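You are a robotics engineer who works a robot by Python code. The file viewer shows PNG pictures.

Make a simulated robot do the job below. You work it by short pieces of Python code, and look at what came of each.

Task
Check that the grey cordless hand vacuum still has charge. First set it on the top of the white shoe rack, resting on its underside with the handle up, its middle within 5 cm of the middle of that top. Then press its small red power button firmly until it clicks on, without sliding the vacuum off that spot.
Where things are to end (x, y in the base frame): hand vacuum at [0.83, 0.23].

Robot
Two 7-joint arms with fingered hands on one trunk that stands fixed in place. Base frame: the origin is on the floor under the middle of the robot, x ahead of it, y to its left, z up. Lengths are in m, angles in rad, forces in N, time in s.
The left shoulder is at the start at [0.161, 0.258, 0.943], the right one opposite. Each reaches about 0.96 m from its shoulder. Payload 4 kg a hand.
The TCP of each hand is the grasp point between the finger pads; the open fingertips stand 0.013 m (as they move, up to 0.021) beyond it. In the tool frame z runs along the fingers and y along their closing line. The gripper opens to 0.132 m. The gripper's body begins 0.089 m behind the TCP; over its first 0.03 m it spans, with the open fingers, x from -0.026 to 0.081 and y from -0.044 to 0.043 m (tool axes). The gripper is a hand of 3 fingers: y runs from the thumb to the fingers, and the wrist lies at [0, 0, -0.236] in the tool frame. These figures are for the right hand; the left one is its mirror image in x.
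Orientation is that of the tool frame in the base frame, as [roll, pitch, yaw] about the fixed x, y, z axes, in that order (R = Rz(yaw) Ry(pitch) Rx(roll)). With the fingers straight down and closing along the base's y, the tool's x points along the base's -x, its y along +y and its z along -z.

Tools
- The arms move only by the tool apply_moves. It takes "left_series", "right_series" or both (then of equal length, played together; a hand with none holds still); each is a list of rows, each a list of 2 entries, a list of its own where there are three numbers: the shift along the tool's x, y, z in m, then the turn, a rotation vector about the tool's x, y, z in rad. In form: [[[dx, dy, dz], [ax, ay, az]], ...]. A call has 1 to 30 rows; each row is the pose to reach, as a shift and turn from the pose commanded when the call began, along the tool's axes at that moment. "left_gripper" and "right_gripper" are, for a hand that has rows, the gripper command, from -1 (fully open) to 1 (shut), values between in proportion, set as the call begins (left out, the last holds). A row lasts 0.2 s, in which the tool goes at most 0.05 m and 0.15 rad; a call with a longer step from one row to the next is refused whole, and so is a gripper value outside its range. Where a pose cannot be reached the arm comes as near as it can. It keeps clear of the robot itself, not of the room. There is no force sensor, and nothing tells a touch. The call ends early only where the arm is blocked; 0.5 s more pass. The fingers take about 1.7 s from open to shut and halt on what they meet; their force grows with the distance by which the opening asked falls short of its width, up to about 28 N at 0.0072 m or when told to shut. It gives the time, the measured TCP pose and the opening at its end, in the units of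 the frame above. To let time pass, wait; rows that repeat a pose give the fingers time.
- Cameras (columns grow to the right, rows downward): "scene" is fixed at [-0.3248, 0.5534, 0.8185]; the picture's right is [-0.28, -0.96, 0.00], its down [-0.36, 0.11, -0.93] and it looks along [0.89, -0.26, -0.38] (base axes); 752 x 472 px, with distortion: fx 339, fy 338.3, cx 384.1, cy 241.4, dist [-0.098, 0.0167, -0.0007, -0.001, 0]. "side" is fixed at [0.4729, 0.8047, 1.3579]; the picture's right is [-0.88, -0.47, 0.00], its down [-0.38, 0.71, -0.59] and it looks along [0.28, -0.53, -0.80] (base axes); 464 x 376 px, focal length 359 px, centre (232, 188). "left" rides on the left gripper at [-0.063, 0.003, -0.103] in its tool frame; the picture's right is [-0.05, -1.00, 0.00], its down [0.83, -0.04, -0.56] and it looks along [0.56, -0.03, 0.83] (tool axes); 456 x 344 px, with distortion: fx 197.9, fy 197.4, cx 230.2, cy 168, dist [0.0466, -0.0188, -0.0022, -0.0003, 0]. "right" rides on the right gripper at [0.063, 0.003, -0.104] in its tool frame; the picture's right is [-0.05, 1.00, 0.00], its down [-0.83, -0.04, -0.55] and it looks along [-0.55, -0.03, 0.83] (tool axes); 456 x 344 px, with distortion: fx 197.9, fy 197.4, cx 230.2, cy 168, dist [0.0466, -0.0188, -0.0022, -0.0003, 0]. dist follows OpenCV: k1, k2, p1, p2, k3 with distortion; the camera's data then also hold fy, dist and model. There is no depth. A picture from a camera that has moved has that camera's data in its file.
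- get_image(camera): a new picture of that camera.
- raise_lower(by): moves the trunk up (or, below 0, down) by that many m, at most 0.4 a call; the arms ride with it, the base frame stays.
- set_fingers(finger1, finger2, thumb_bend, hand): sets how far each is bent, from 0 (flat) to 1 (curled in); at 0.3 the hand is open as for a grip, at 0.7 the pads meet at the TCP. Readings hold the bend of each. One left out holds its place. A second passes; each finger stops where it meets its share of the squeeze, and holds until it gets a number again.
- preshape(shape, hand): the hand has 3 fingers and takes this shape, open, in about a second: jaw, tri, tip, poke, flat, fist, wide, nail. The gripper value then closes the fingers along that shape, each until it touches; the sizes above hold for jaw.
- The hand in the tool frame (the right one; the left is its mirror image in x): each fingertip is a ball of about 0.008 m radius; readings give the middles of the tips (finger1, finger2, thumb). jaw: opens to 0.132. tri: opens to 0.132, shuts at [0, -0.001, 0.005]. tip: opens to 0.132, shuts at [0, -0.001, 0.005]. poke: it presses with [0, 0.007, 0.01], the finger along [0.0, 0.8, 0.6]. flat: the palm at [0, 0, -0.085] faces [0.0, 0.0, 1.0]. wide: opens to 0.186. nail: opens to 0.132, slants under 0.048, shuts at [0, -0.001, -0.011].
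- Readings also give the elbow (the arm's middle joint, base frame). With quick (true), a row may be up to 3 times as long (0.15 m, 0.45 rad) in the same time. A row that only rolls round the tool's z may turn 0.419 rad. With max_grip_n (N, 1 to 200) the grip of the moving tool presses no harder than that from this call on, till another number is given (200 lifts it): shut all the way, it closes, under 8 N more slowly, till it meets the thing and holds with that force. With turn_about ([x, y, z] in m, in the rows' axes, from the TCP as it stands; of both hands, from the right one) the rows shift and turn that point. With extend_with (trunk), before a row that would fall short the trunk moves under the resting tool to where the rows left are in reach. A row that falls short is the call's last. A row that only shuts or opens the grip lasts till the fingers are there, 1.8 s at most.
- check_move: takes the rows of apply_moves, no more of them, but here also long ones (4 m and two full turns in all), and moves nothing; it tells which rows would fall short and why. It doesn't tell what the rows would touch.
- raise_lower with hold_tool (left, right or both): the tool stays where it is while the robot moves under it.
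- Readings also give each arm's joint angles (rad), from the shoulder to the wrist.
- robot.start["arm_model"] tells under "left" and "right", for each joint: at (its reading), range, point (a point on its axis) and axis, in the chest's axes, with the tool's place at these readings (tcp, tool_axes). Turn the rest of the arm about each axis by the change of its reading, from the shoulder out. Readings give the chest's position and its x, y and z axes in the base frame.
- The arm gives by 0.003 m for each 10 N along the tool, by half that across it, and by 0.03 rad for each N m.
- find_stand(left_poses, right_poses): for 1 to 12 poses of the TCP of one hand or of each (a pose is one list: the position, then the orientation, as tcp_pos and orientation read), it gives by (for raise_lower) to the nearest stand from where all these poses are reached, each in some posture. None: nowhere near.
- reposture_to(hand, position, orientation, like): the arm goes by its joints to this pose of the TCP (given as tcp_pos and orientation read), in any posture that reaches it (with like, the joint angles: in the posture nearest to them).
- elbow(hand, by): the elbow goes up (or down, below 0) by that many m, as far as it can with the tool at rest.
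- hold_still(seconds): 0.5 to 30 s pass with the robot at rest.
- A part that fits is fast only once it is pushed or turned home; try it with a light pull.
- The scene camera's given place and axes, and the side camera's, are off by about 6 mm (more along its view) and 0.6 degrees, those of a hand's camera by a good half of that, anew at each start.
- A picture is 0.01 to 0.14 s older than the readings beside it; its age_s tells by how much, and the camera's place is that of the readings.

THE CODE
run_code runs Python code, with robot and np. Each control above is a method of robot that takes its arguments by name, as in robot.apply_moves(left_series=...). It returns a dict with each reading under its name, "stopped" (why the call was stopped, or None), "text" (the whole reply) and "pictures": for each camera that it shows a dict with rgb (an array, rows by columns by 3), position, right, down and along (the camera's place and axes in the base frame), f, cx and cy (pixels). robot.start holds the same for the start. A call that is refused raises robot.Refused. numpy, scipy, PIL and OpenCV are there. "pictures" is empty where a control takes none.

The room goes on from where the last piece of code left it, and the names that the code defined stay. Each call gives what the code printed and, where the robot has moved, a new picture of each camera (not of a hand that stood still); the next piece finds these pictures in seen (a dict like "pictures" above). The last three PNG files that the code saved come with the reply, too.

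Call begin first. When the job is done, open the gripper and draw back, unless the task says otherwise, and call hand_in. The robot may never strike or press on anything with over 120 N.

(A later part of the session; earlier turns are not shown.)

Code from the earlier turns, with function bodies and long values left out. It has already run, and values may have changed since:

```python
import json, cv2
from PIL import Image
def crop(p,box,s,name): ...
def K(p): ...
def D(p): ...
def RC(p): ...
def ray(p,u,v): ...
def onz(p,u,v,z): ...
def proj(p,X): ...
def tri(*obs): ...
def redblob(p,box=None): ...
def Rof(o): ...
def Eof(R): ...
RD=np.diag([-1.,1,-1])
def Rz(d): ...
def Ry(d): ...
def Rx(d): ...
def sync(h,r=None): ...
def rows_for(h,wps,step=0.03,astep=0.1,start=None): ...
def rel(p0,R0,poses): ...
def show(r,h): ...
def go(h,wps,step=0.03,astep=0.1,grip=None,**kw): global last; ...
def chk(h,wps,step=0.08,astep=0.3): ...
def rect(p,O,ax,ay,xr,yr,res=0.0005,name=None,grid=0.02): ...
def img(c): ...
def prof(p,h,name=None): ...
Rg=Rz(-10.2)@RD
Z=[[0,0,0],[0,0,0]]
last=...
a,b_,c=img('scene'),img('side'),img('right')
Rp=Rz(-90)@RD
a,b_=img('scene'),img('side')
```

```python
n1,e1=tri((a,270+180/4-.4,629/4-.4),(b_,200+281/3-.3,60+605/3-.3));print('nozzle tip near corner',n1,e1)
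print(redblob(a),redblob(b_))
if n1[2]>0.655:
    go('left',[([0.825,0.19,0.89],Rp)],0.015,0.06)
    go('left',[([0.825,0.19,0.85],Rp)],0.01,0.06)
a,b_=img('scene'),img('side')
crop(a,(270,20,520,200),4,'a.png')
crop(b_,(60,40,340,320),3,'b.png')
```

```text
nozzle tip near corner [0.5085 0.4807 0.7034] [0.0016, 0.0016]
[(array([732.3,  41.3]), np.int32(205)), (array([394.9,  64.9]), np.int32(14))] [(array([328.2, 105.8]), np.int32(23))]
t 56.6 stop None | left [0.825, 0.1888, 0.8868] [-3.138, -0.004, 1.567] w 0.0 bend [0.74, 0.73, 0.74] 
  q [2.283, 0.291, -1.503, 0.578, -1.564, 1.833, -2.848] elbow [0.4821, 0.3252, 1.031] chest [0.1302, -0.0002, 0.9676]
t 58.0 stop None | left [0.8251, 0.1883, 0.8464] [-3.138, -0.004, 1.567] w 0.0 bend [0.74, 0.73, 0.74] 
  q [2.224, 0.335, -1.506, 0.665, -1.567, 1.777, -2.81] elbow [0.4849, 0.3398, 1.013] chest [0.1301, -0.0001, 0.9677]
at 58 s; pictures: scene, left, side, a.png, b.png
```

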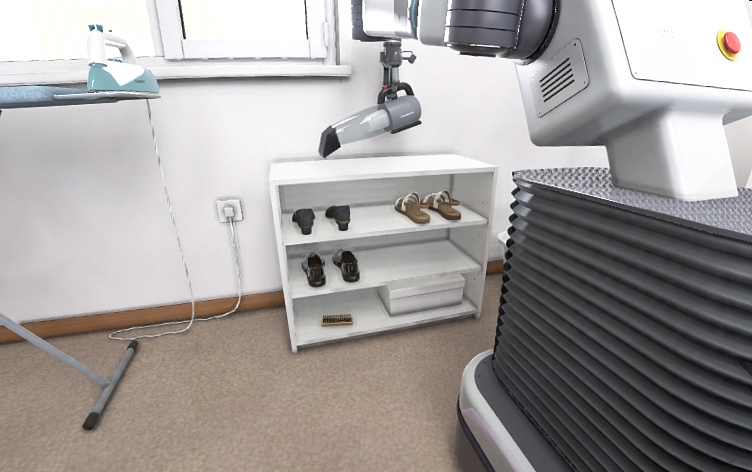

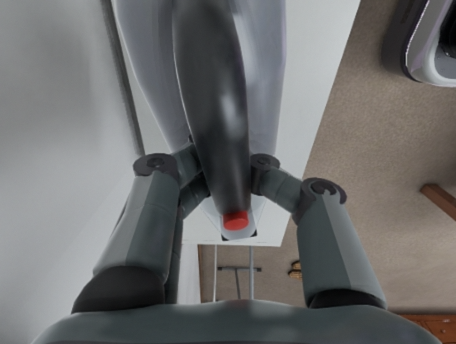

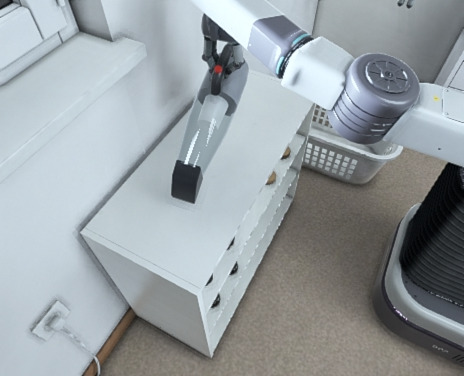

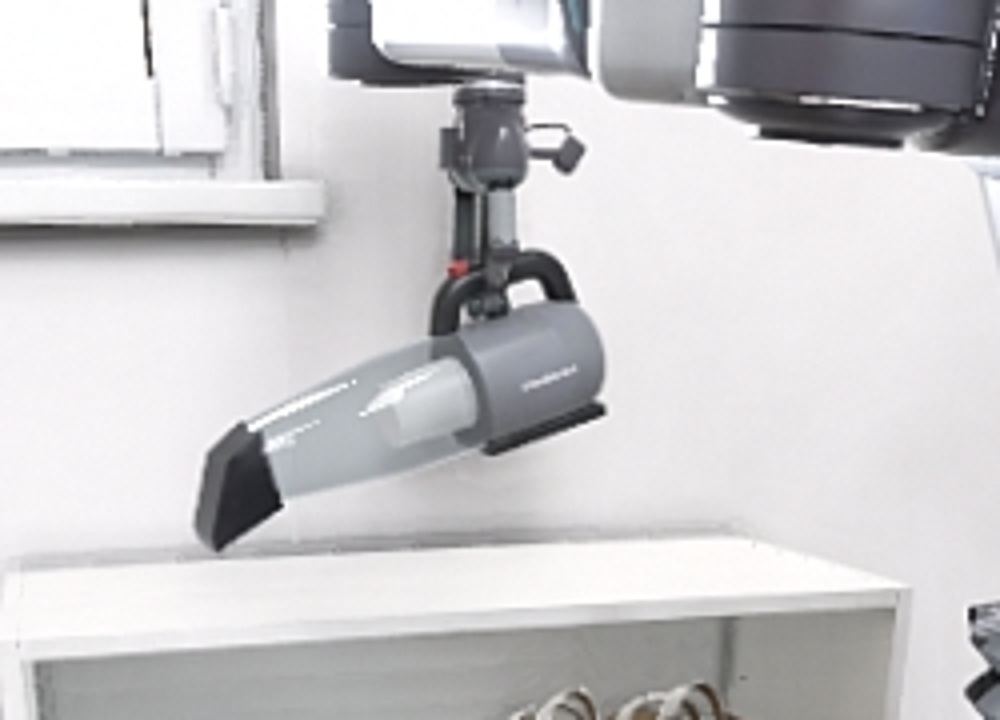

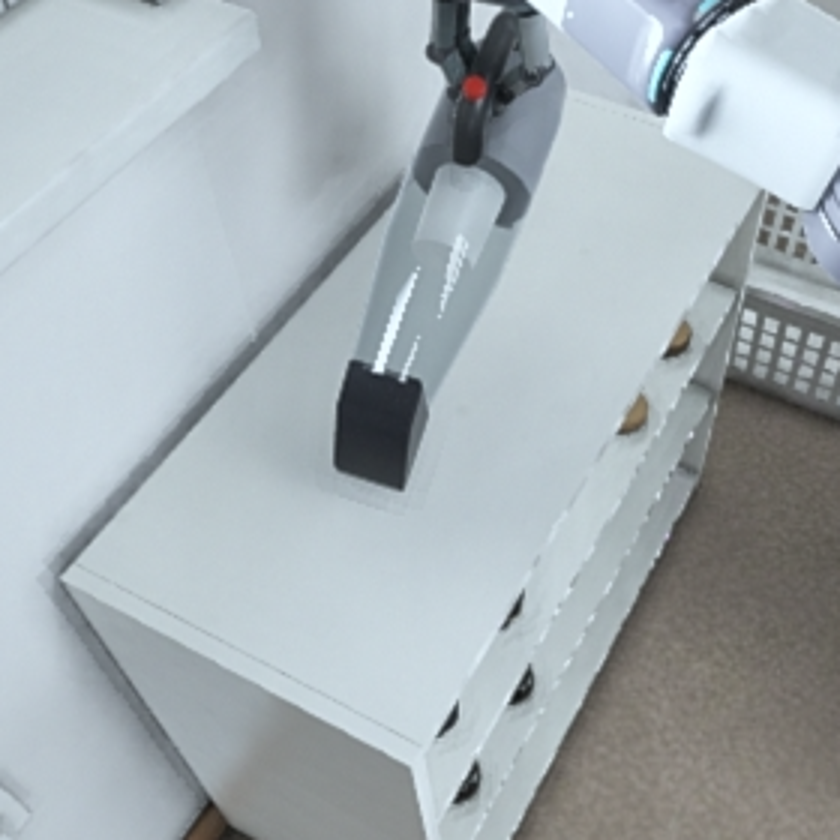

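```python
go('left',[([0.832,0.185,0.815],Rp),([0.832,0.16,0.775],Rp),([0.832,0.152,0.76],Rp)],0.005,0.06)
print(last['left_fingertips'])
a,b_=img('scene'),img('side')
crop(a,(290,80,450,190),6,'a.png')
crop(b_,(60,40,340,320),3,'b.png')
```

```text
t 62.9 stop None | left [0.8308, 0.1497, 0.7564] [-3.138, -0.002, 1.571] w 0.0 bend [0.73, 0.73, 0.75] 
  q [2.098, 0.281, -1.524, 0.667, -1.588, 1.648, -2.754] elbow [0.4934, 0.3248, 0.971] chest [0.1298, -0.0003, 0.9677]
[[-0.0123, 0.0034, 0.0016], [0.0124, 0.0009, 0.0015], [0.0, -0.0004, -0.0002]]
at 63 s; pictures: scene, left, side, a.png, b.png
```

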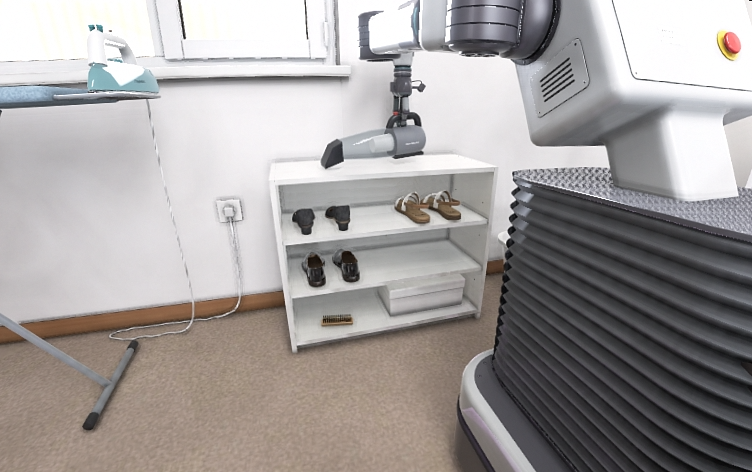

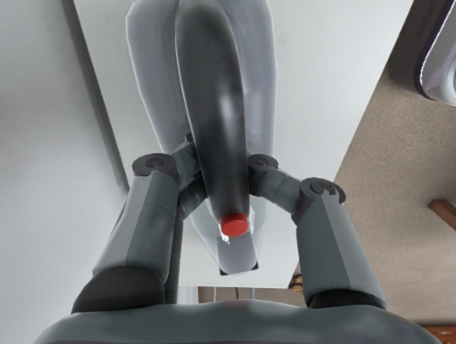

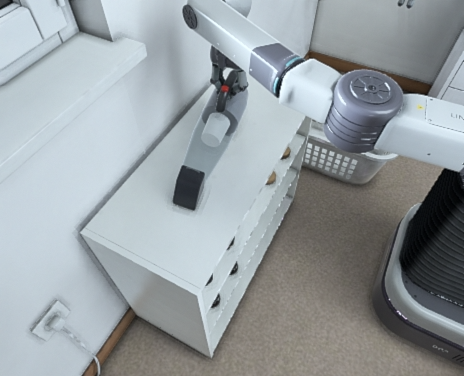

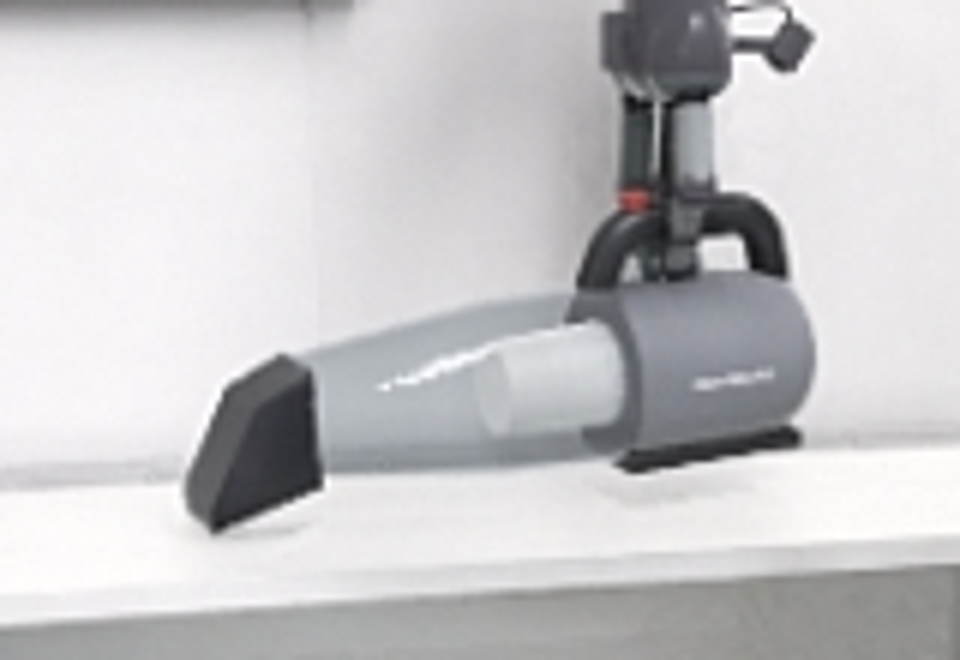

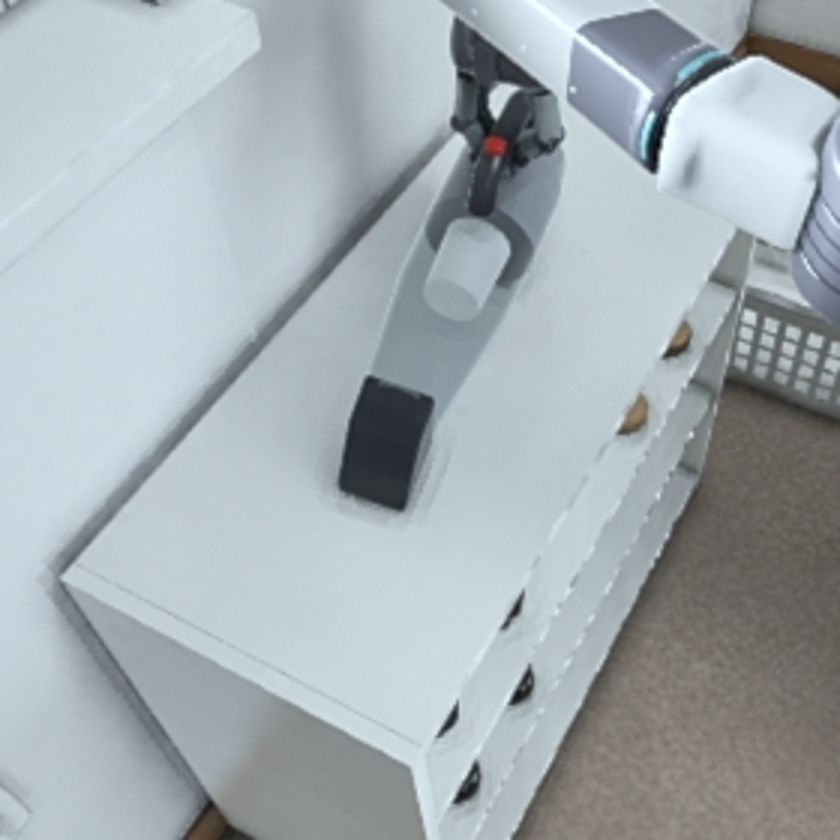

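```python
ims=[];ims2=[]
for z in(0.752,0.746,0.741):
    go('left',[([0.832,0.148,z],Rp)],0.003,0.06)
    a=img('scene');l=img('left');print(redblob(l))
    ims.append(cv2.resize(a['rgb'][110:175,310:440],None,fx=6,fy=6,interpolation=cv2.INTER_CUBIC))
    ims2.append(cv2.resize(l['rgb'][0:310,120:320],None,fx=2,fy=2,interpolation=cv2.INTER_CUBIC))
Image.fromarray(np.vstack(ims)).save('a.png');Image.fromarray(np.hstack(ims2)).save('b.png')
```

```text
t 64.1 stop None | left [0.83, 0.1469, 0.7485] [-3.135, -0.004, 1.572] w 0.0 bend [0.73, 0.74, 0.75] 
  q [2.089, 0.272, -1.527, 0.663, -1.592, 1.639, -2.749] elbow [0.4939, 0.3158, 0.971] chest [0.1299, -0.0005, 0.9677]
[(array([234.9, 226.5]), np.int32(405)), (array([444.6, 334.2]), np.int32(255))]
t 65.8 stop None | left [0.8303, 0.1478, 0.7425] [-3.135, -0.003, 1.572] w 0.0 bend [0.72, 0.74, 0.75] 
  q [2.08, 0.274, -1.529, 0.663, -1.593, 1.63, -2.751] elbow [0.4917, 0.3214, 0.9653] chest [0.1299, -0.0005, 0.9677]
[(array([235.3, 226.8]), np.int32(418)), (array([446.3, 335.1]), np.int32(231))]
t 66.7 stop None | left [0.831, 0.1461, 0.7389] [-3.137, -0.003, 1.572] w 0.0 bend [0.73, 0.74, 0.75] 
  q [2.073, 0.274, -1.531, 0.665, -1.595, 1.623, -2.749] elbow [0.4936, 0.3201, 0.9645] chest [0.1306, -0.0012, 0.9677]
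[(array([235.9, 227.1]), np.int32(416)), (array([446.4, 335.5]), np.int32(218))]
at 67 s; pictures: scene, left, side, a.png, b.png
```

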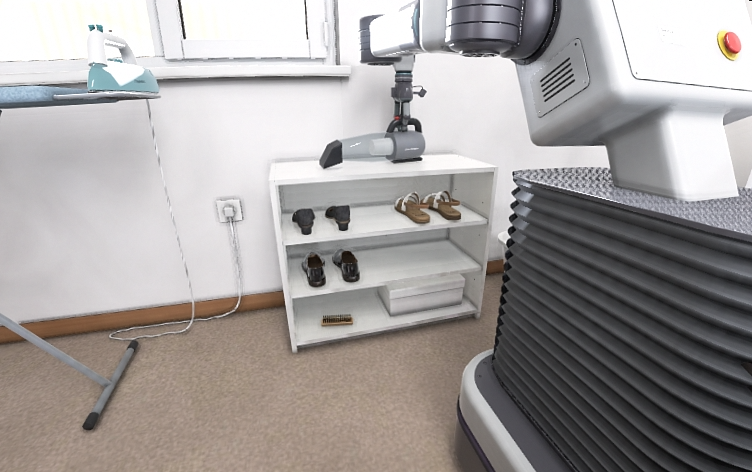

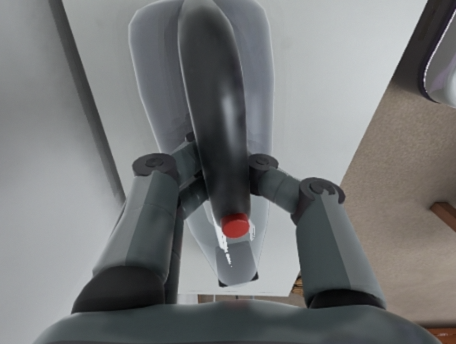

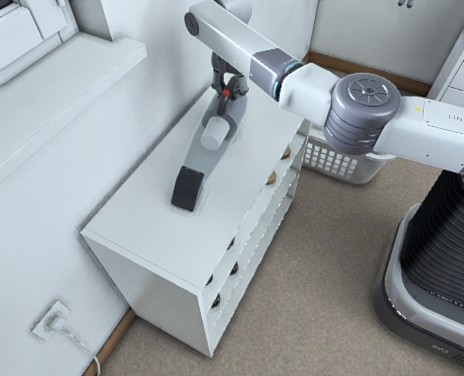

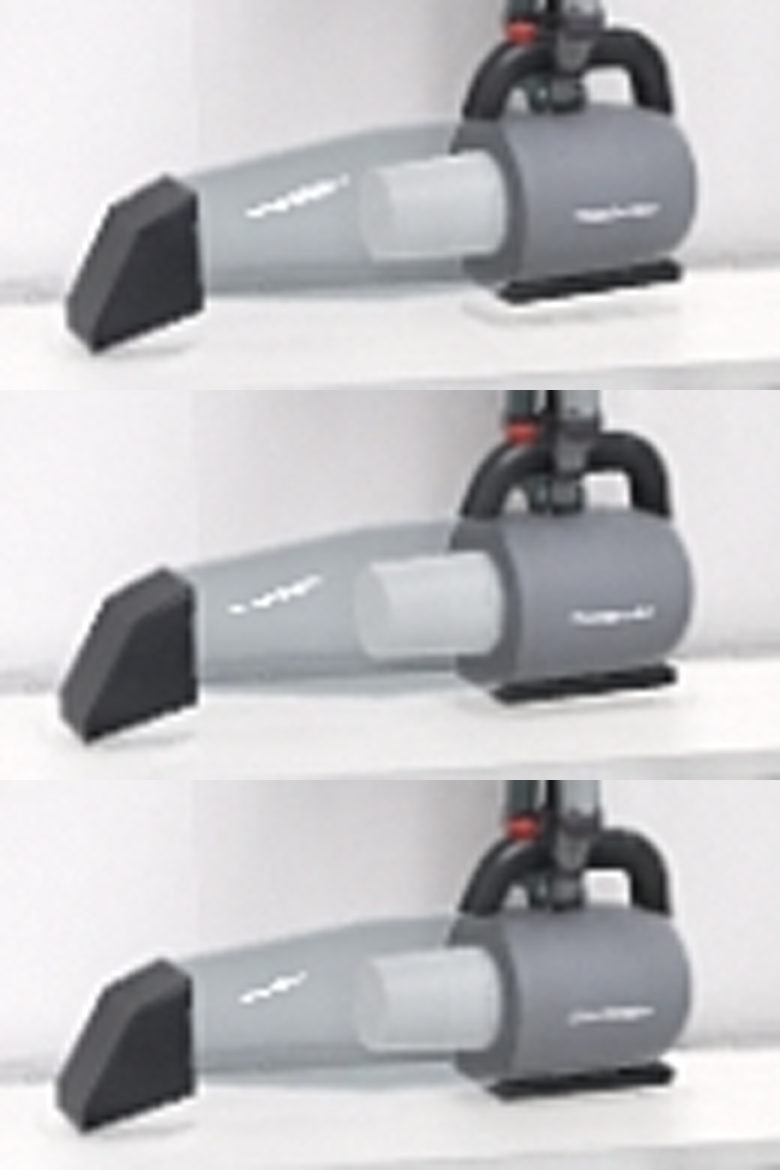

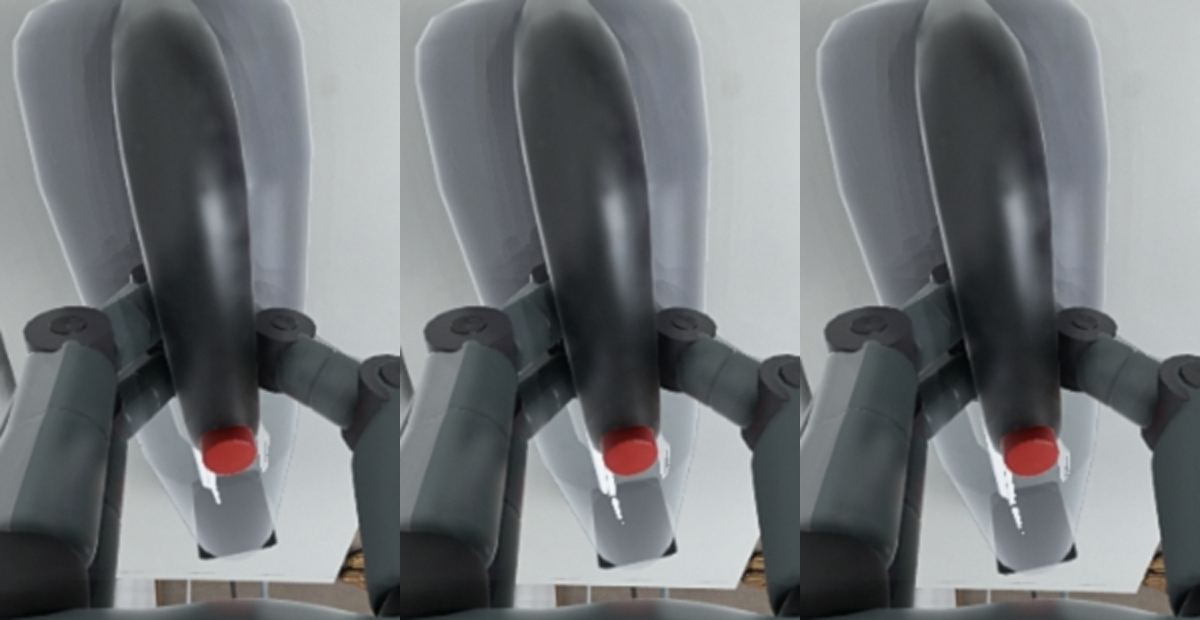

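```python
go('left',[([0.832,0.148,0.7375],Rp)],0.002,0.06)
ims=[];ims2=[]
def snap():
    a=img('scene');l=img('left');print(redblob(l))
    ims.append(cv2.resize(a['rgb'][110:175,310:440],None,fx=6,fy=6,interpolation=cv2.INTER_CUBIC))
    ims2.append(cv2.resize(l['rgb'][0:310,120:320],None,fx=2,fy=2,interpolation=cv2.INTER_CUBIC))
snap()
for g in(0.85,0.6,0.3,-0.1):
    last=robot.apply_moves(left_series=[Z]*3,left_gripper=g)
    print(g,last['left_tcp_pos'],last['left_width'],last['left_bend'],last['left_fingertips'])
    if g in(0.6,-0.1):snap()
Image.fromarray(np.vstack(ims)).save('a.png');Image.fromarray(np.hstack(ims2)).save('b.png')
```

```text
t 67.5 stop None | left [0.8308, 0.1456, 0.7386] [-3.14, 0.001, 1.568] w 0.0 bend [0.73, 0.74, 0.73] 
  q [2.072, 0.274, -1.529, 0.665, -1.593, 1.62, -2.751] elbow [0.4918, 0.32, 0.9587] chest [0.129, -0.0009, 0.9676]
[(array([235.4, 227.4]), np.int32(429)), (array([446.2, 336.4]), np.int32(187))]
0.85 [0.8306, 0.1464, 0.7363] 0.0094 [0.72, 0.72, 0.72] [[-0.0124, 0.006, 0.0016], [0.0125, 0.0055, 0.0008], [-0.0004, -0.0077, 0.001]]
0.6 [0.8269, 0.146, 0.7388] 0.0289 [0.62, 0.63, 0.62] [[-0.0121, 0.0228, 0.0037], [0.0126, 0.0204, 0.0043], [-0.0005, -0.022, 0.0043]]
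[(array([202.5, 221.8]), np.int32(439)), (array([439.8, 324.6]), np.int32(123)), (array([446. , 335.1]), np.int32(267))]
0.3 [0.8275, 0.1444, 0.742] 0.0493 [0.54, 0.55, 0.56] [[-0.0117, 0.0351, 0.0043], [0.0115, 0.0331, 0.0042], [0.001, -0.0313, 0.0035]]
-0.1 [0.8306, 0.1458, 0.7341] 0.0839 [0.47, 0.47, 0.44] [[-0.012, 0.0454, 0.0047], [0.0118, 0.0466, 0.0052], [0.0004, -0.0451, 0.0043]]
[(array([243.5, 130.5]), np.int32(50)), (array([449.2, 342.6]), np.int32(5))]
at 75 s; pictures: scene, left, side, a.png, b.png
```

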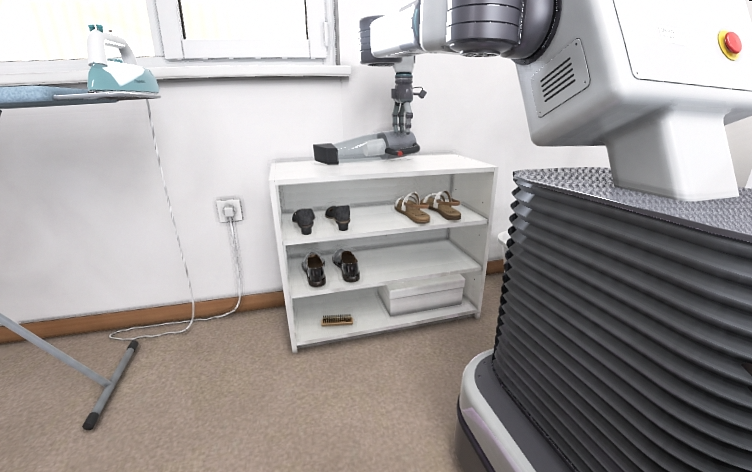

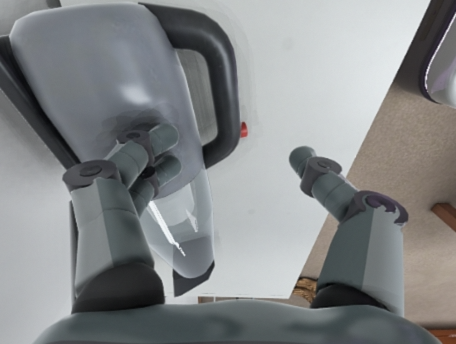

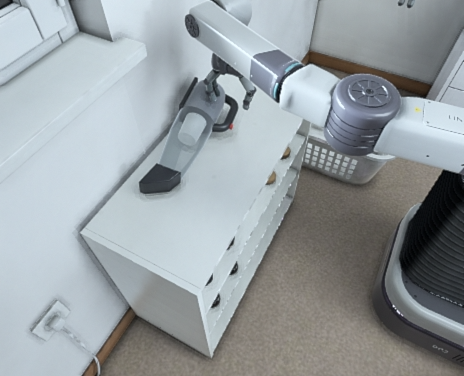

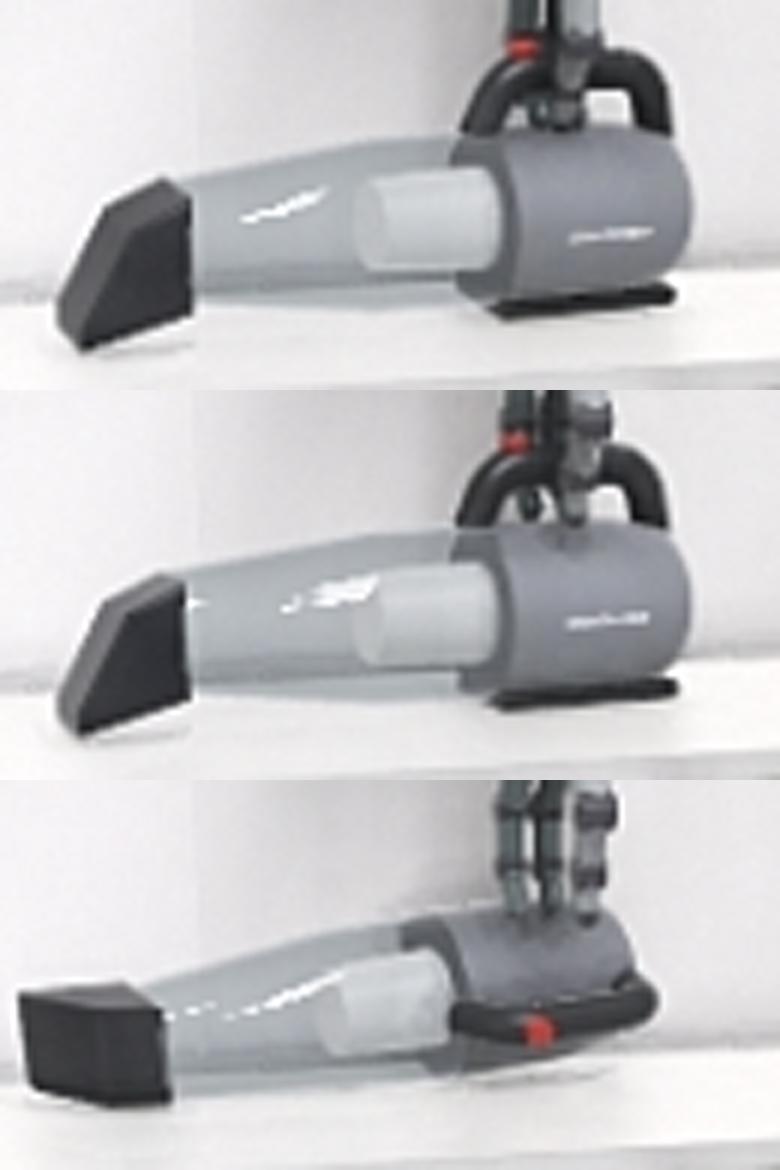

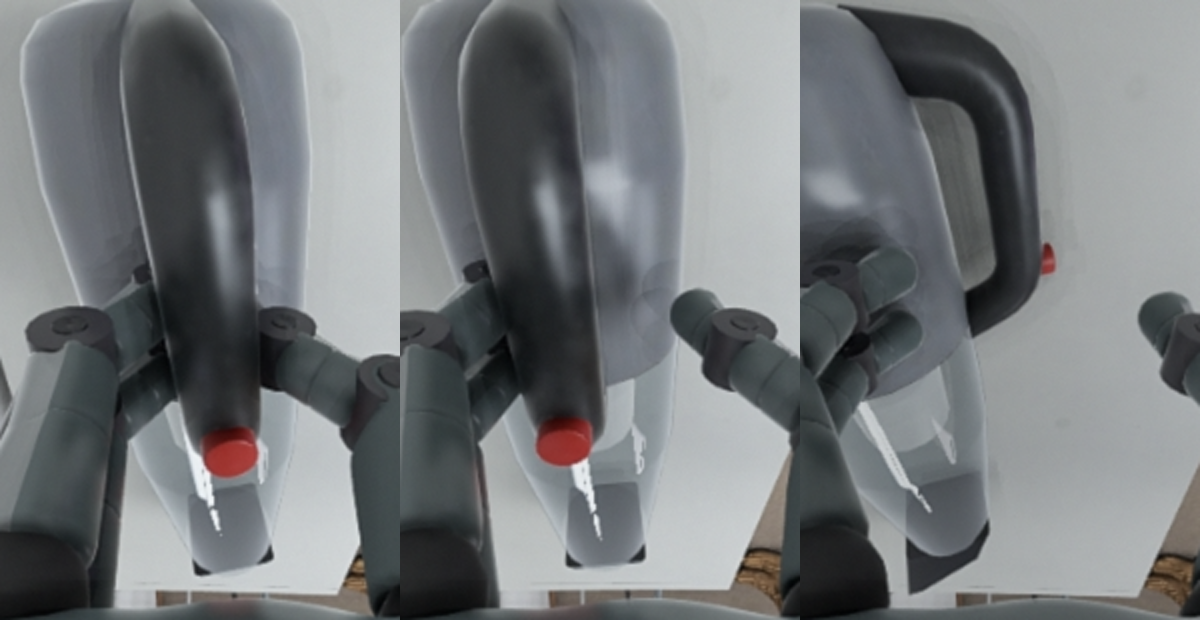

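```python
go('left',[([0.832,0.148,0.77],Rp)],0.005,0.06)
go('left',[([0.825,0.148,0.86],Rp)],0.015,0.06)
robot.hold_still(seconds=1.0)
W1=img('left');a,b_=img('scene'),img('side')
crop(W1,(0,0,456,344),2.5,'c.png')
crop(a,(290,80,450,190),6,'a.png')
crop(b_,(60,40,340,320),3,'b.png')
```

```text
t 76.9 stop None | left [0.8307, 0.1467, 0.7677] [-3.14, -0.003, 1.57] w 0.0729 bend [0.48, 0.48, 0.48] 
  q [2.112, 0.269, -1.52, 0.653, -1.587, 1.662, -2.756] elbow [0.4934, 0.3182, 0.9761] chest [0.1294, -0.0011, 0.9667]
t 78.8 stop None | left [0.8231, 0.1456, 0.8576] [-3.14, -0.003, 1.57] w 0.0729 bend [0.48, 0.48, 0.48] 
  q [2.236, 0.236, -1.494, 0.592, -1.567, 1.789, -2.779] elbow [0.4879, 0.304, 1.02] chest [0.1293, -0.0012, 0.9667]
at 80 s; pictures: scene, left, side, c.png, a.png, b.png
```

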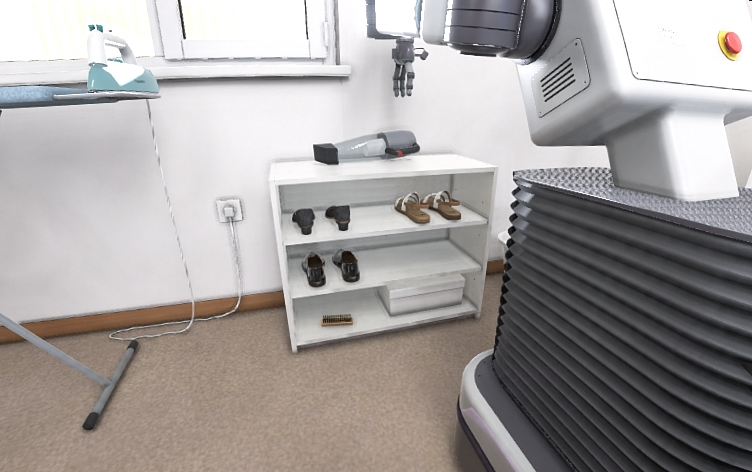

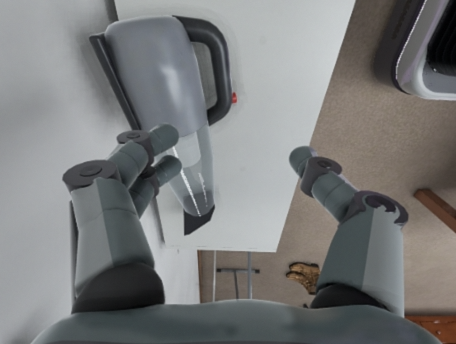

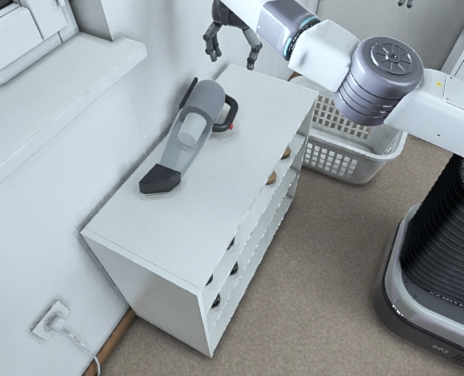

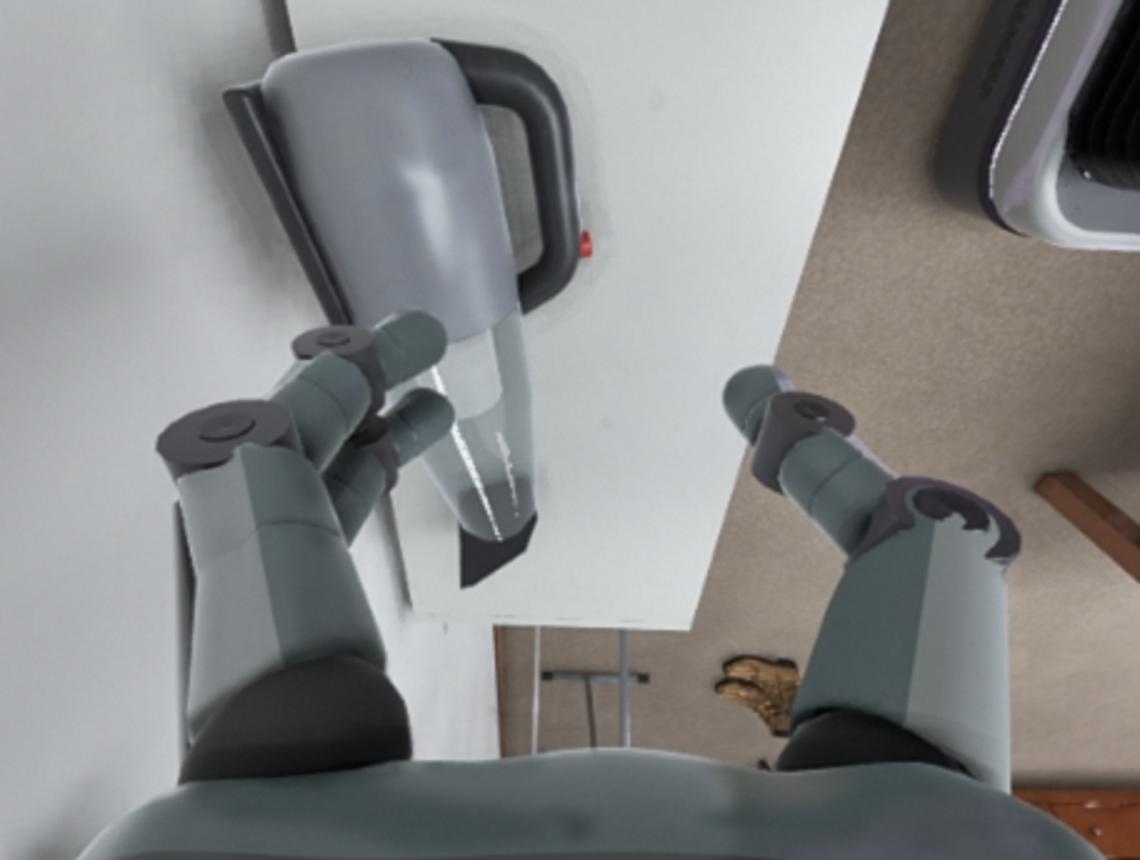

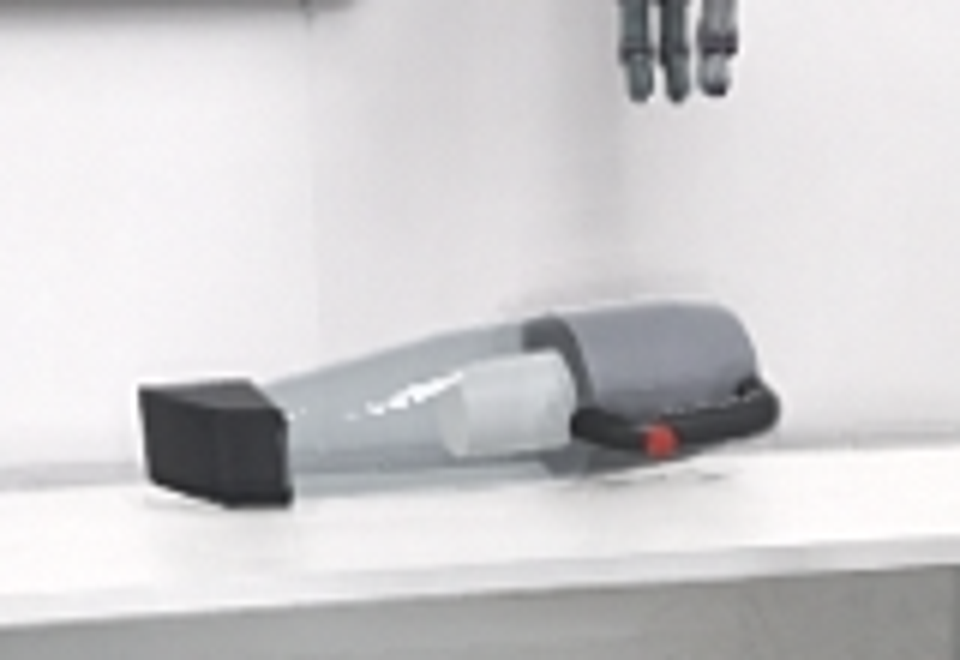

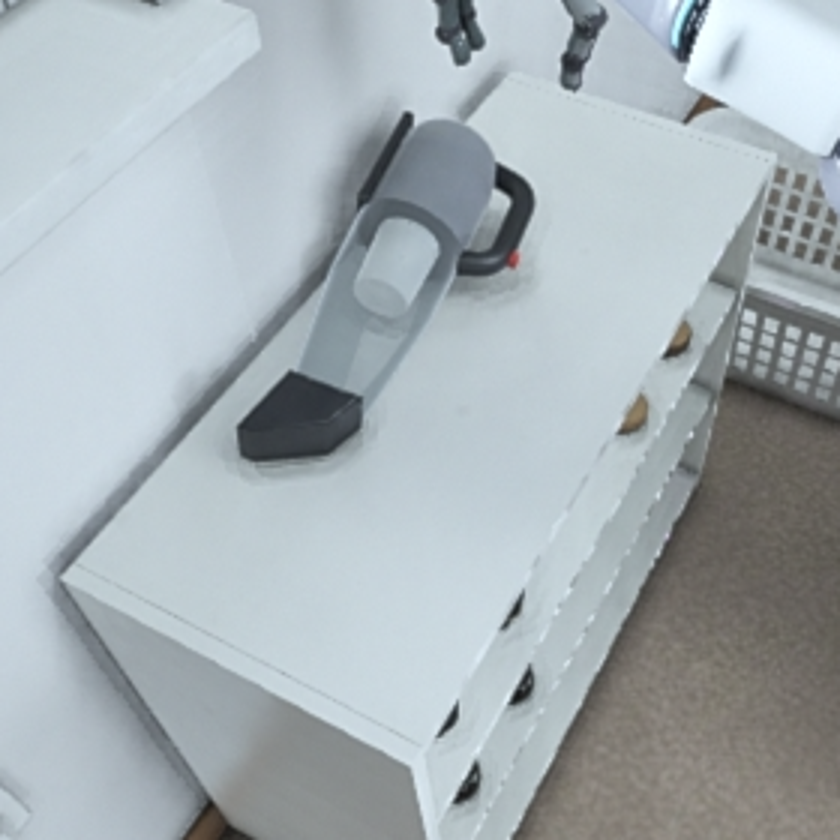

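```python
print(redblob(W1),redblob(a),redblob(b_))
sync('left')
def Rt(th,yaw=0): return Rz(yaw)@Ry(-th)@Rp
print(Rt(45).round(2))
chk('left',[([0.75,0.14,0.76],Rt(45,5)),([0.82,0.14,0.655],Rt(45,5)),([0.825,0.14,0.72],Rt(20,5)),([0.83,0.14,0.76],Rt(0,5))],0.03,0.15)
go('left',[([0.75,0.14,0.76],Rt(45,5))],0.015,0.07)
W2=img('left');print(redblob(W2))
crop(W2,(0,0,456,344),2.5,'c.png')
```

```text
[(array([233.9,  97.6]), np.int32(24)), (array([440.1, 327. ]), np.int32(638))] [(array([731.6,  43.2]), np.int32(202)), (array([399.8, 153.2]), np.int32(16))] [(array([230.5, 126. ]), np.int32(6))]
[[-0.    0.71  0.71]
 [ 1.    0.    0.  ]
 [-0.    0.71 -0.71]]
17 every row is in reach
left fingertips at the last pose, as now bent (base frame): [[0.877, 0.133, 0.755], [0.875, 0.157, 0.755], [0.787, 0.137, 0.756]]
t 83.1 stop None | left [0.7507, 0.1415, 0.7586] [2.357, 0.005, 1.655] w 0.0729 bend [0.48, 0.48, 0.48] 
  q [2.152, 0.747, -1.653, 1.854, -2.246, 1.278, -1.826] elbow [0.4214, 0.4678, 0.9841] chest [0.1274, -0.0009, 0.9707]
[(array([251.5, 116.3]), np.int32(93))]
at 83 s; pictures: scene, left, side, c.png
```

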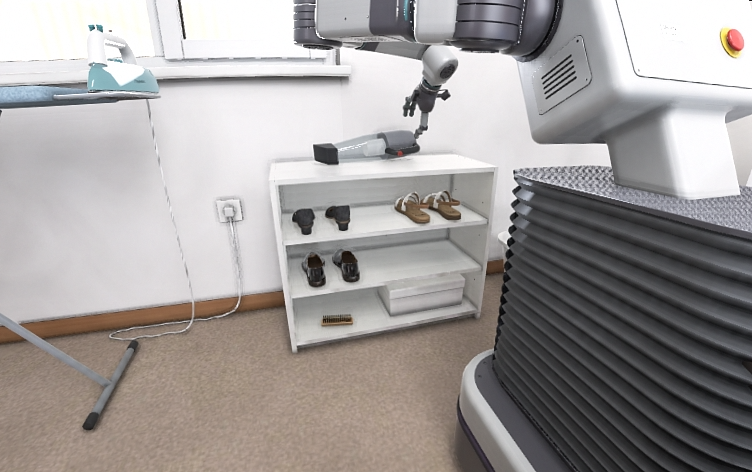

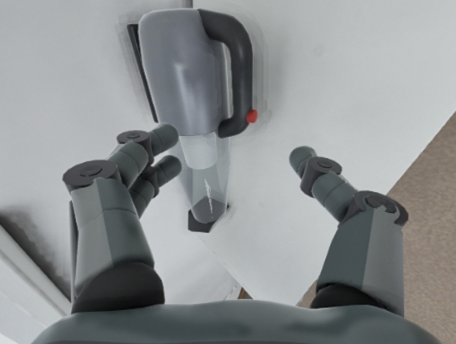

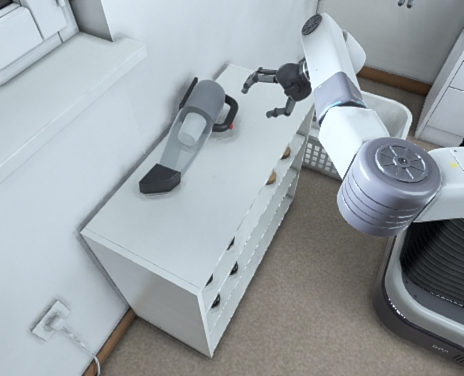

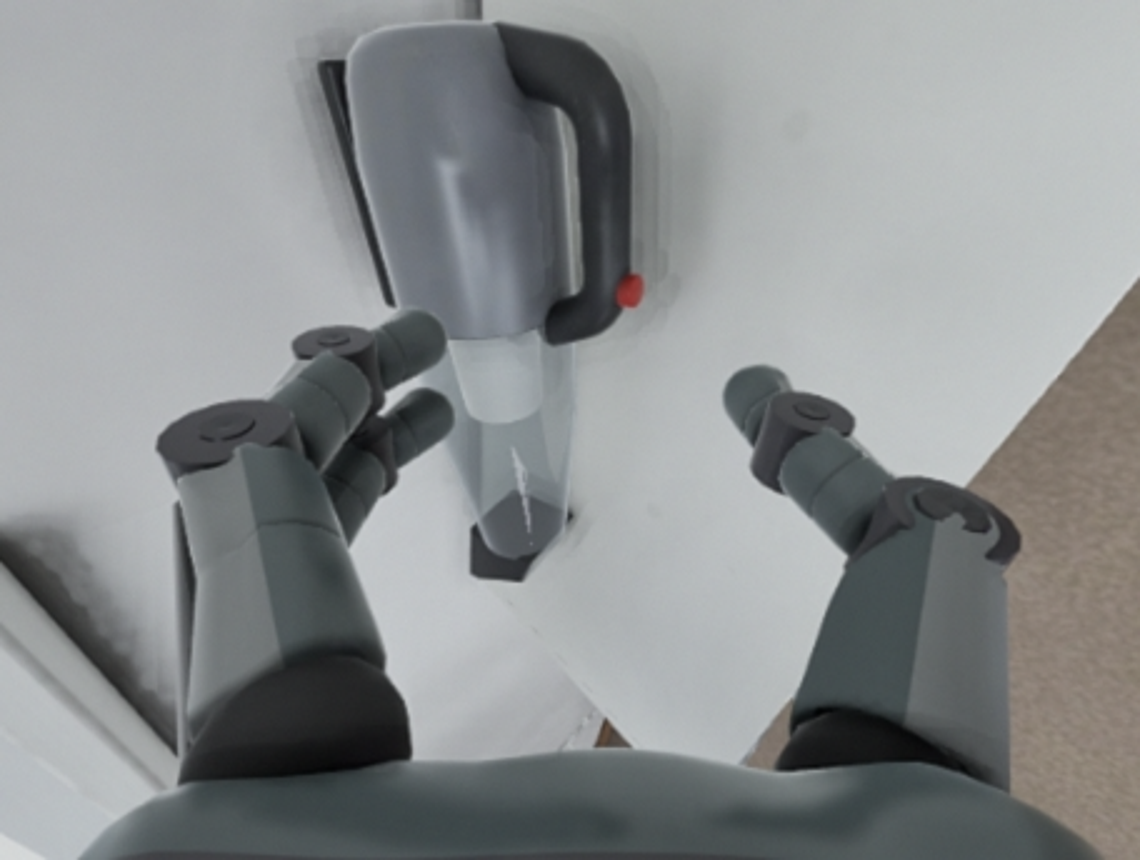

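```python
Bt,e=tri((W1,234.2,97.6),(W2,251.5,116.3));print('button',Bt,e)
print(tri((a,399.8,153.2),(b_,230.8,126.0)))
print('rack corners from W1 (z=.625)',onz(W1,277,252,0.625),onz(W1,165,246,0.625),onz(W1,355,0,0.625),onz(W1,115,0,0.625))
print('mark',tri((W1,657/2.5-.3,100/2.5-.3),(W2,796/2.5-.3,125/2.5-.3)))
ex=np.array([1.,0,0]);ey=np.array([0,1.,0])
rect(W1,[0,0,0.652],ey,-ex,(0.02,0.26),(-0.98,-0.78),0.00025,'a.png',0.01)
rect(W2,[0,0,0.652],ey,-ex,(0.02,0.26),(-0.98,-0.78),0.00025,'b.png',0.01);
```

```text
button [0.8156 0.1603 0.6567] [0.0006, 0.0006]
(array([0.8179, 0.1608, 0.6599]), [0.0004, 0.0004])
rack corners from W1 (z=.625) [0.66696015 0.58707905 0.625     ] [0.97846889 0.57474804 0.625     ] [0.66823817 0.04258963 0.625     ] [0.97340143 0.05848652 0.625     ]
mark (array([0.7795, 0.0892, 0.6232]), [0.0001, 0.0001])
at 83 s; pictures: a.png, b.png
```

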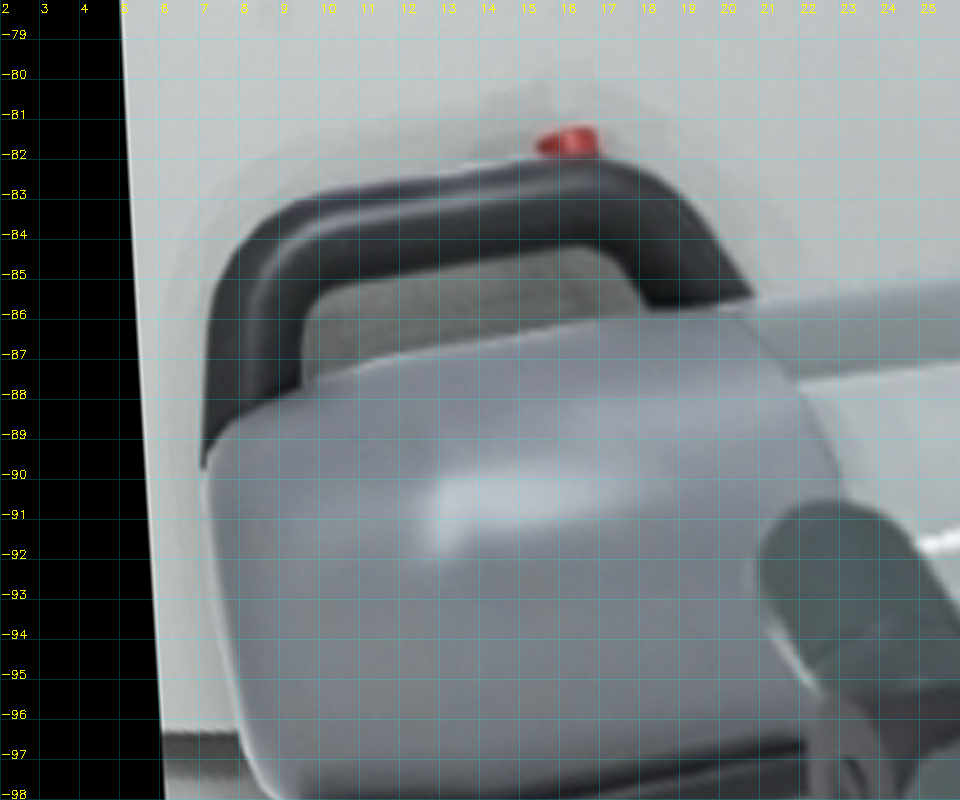

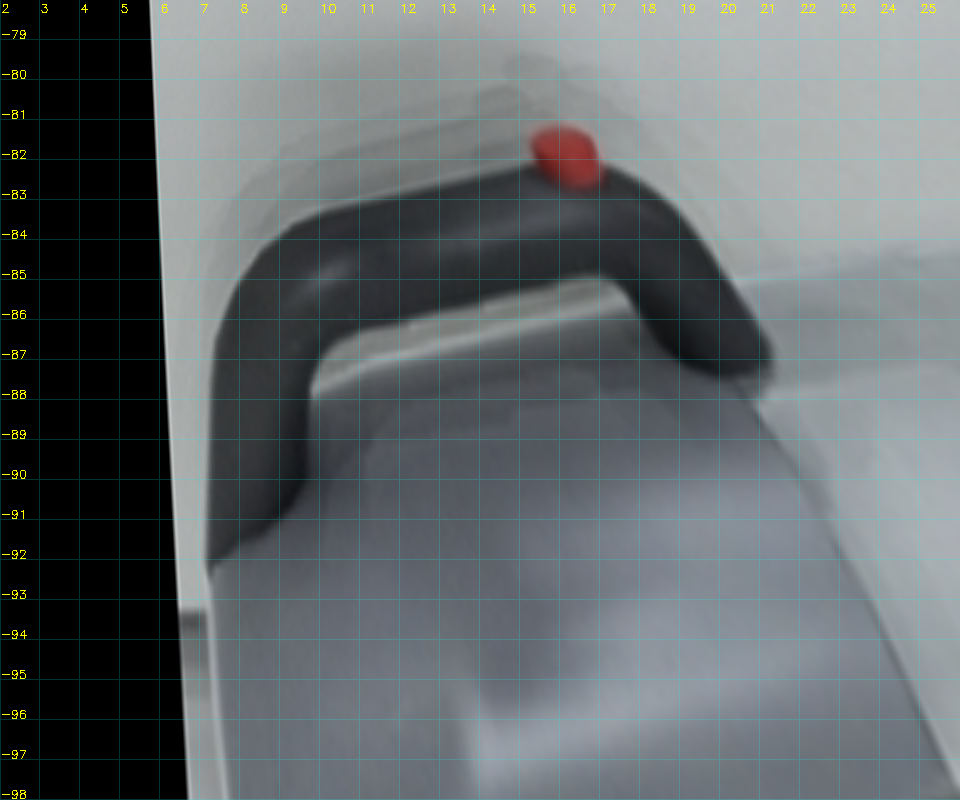

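```python
def plane(p,A,B):
    o=np.array(p['position']);n=np.cross(np.array(A)-o,np.array(B)-o);n/=np.linalg.norm(n);return n,n@o
def edgeplane(p,A1,B1,A2,B2):
    n1,_=plane(p,A1,B1);n2,_=plane(p,A2,B2);n=n1+n2;n/=np.linalg.norm(n);return n,n@p['position']
z0=0.652
n1,d1=edgeplane(W1,[.827,.11,z0],[.8205,.15,z0],[.850,.11,z0],[.8435,.15,z0])
n2,d2=edgeplane(W2,[.831,.11,z0],[.821,.15,z0],[.863,.11,z0],[.852,.15,z0])
def Hy(y): return np.linalg.solve(np.array([n1,n2,[0,1,0]]),[d1,d2,y])
print(Hy(.11),Hy(.15),Hy(.163))
hd=Hy(.15)-Hy(.11);hd/=np.linalg.norm(hd);print(hd)
Hg=Hy(0.163)-hd*0.028;print('grasp on axis',Hg)
d=np.array([np.sin(np.radians(45)),0,-np.cos(np.radians(45))]);d=Rz(9.5)@d;d-=hd*(d@hd);d/=np.linalg.norm(d)
Rr=np.column_stack([hd,np.cross(d,hd),d]);print(Rr.round(3))
go('left',[(Hg-d*0.04,Rr)],0.012,0.07,grip=0.5)
W3=img('left');print(redblob(W3),last['left_fingertips'])
def overlay(p,pts,name,s=3,box=None):
    im=cv2.resize(p['rgb'],None,fx=s,fy=s,interpolation=cv2.INTER_CUBIC)
    for t,r in pts:
        u=proj(p,t)[0]; dd=(t-p['position'])@p['along']; cv2.circle(im,(int((u[0]+.5)*s),int((u[1]+.5)*s)),max(2,int(s*p['f']*r/dd)),(255,255,0),1)
    if box: im=im[box[1]*s:box[3]*s,box[0]*s:box[2]*s]
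    Image.fromarray(im).save(name)
overlay(W3,[(Hg+hd*k,0.011) for k in(-0.03,-0.012,0,0.012)],'a.png',3,(80,0,380,300))
crop(img('side'),(180,60,310,160),7,'b.png')
```

```text
[0.83798163 0.11       0.66090099] [0.83173404 0.15       0.65636377] [0.82970357 0.163      0.65488917]
[-0.15335868  0.98187412 -0.11137468]
grasp on axis [0.83399761 0.13550752 0.65800766]
[[-0.153  0.684  0.713]
 [ 0.982  0.187  0.032]
 [-0.111  0.705 -0.7  ]]
t 85.2 stop None | left [0.8057, 0.1359, 0.6862] [2.355, 0.116, 1.729] w 0.0325 bend [0.6, 0.6, 0.6] 
  q [2.025, 0.658, -1.684, 1.644, -2.351, 1.103, -1.716] elbow [0.4451, 0.4426, 0.9466] chest [0.1268, -0.0, 0.9703]
[(array([240.6, 165.2]), np.int32(147))] [[-0.0122, 0.0244, 0.006], [0.012, 0.0238, 0.0055], [-0.0002, -0.0254, 0.0043]]
at 85 s; pictures: scene, left, side, a.png, b.png
```

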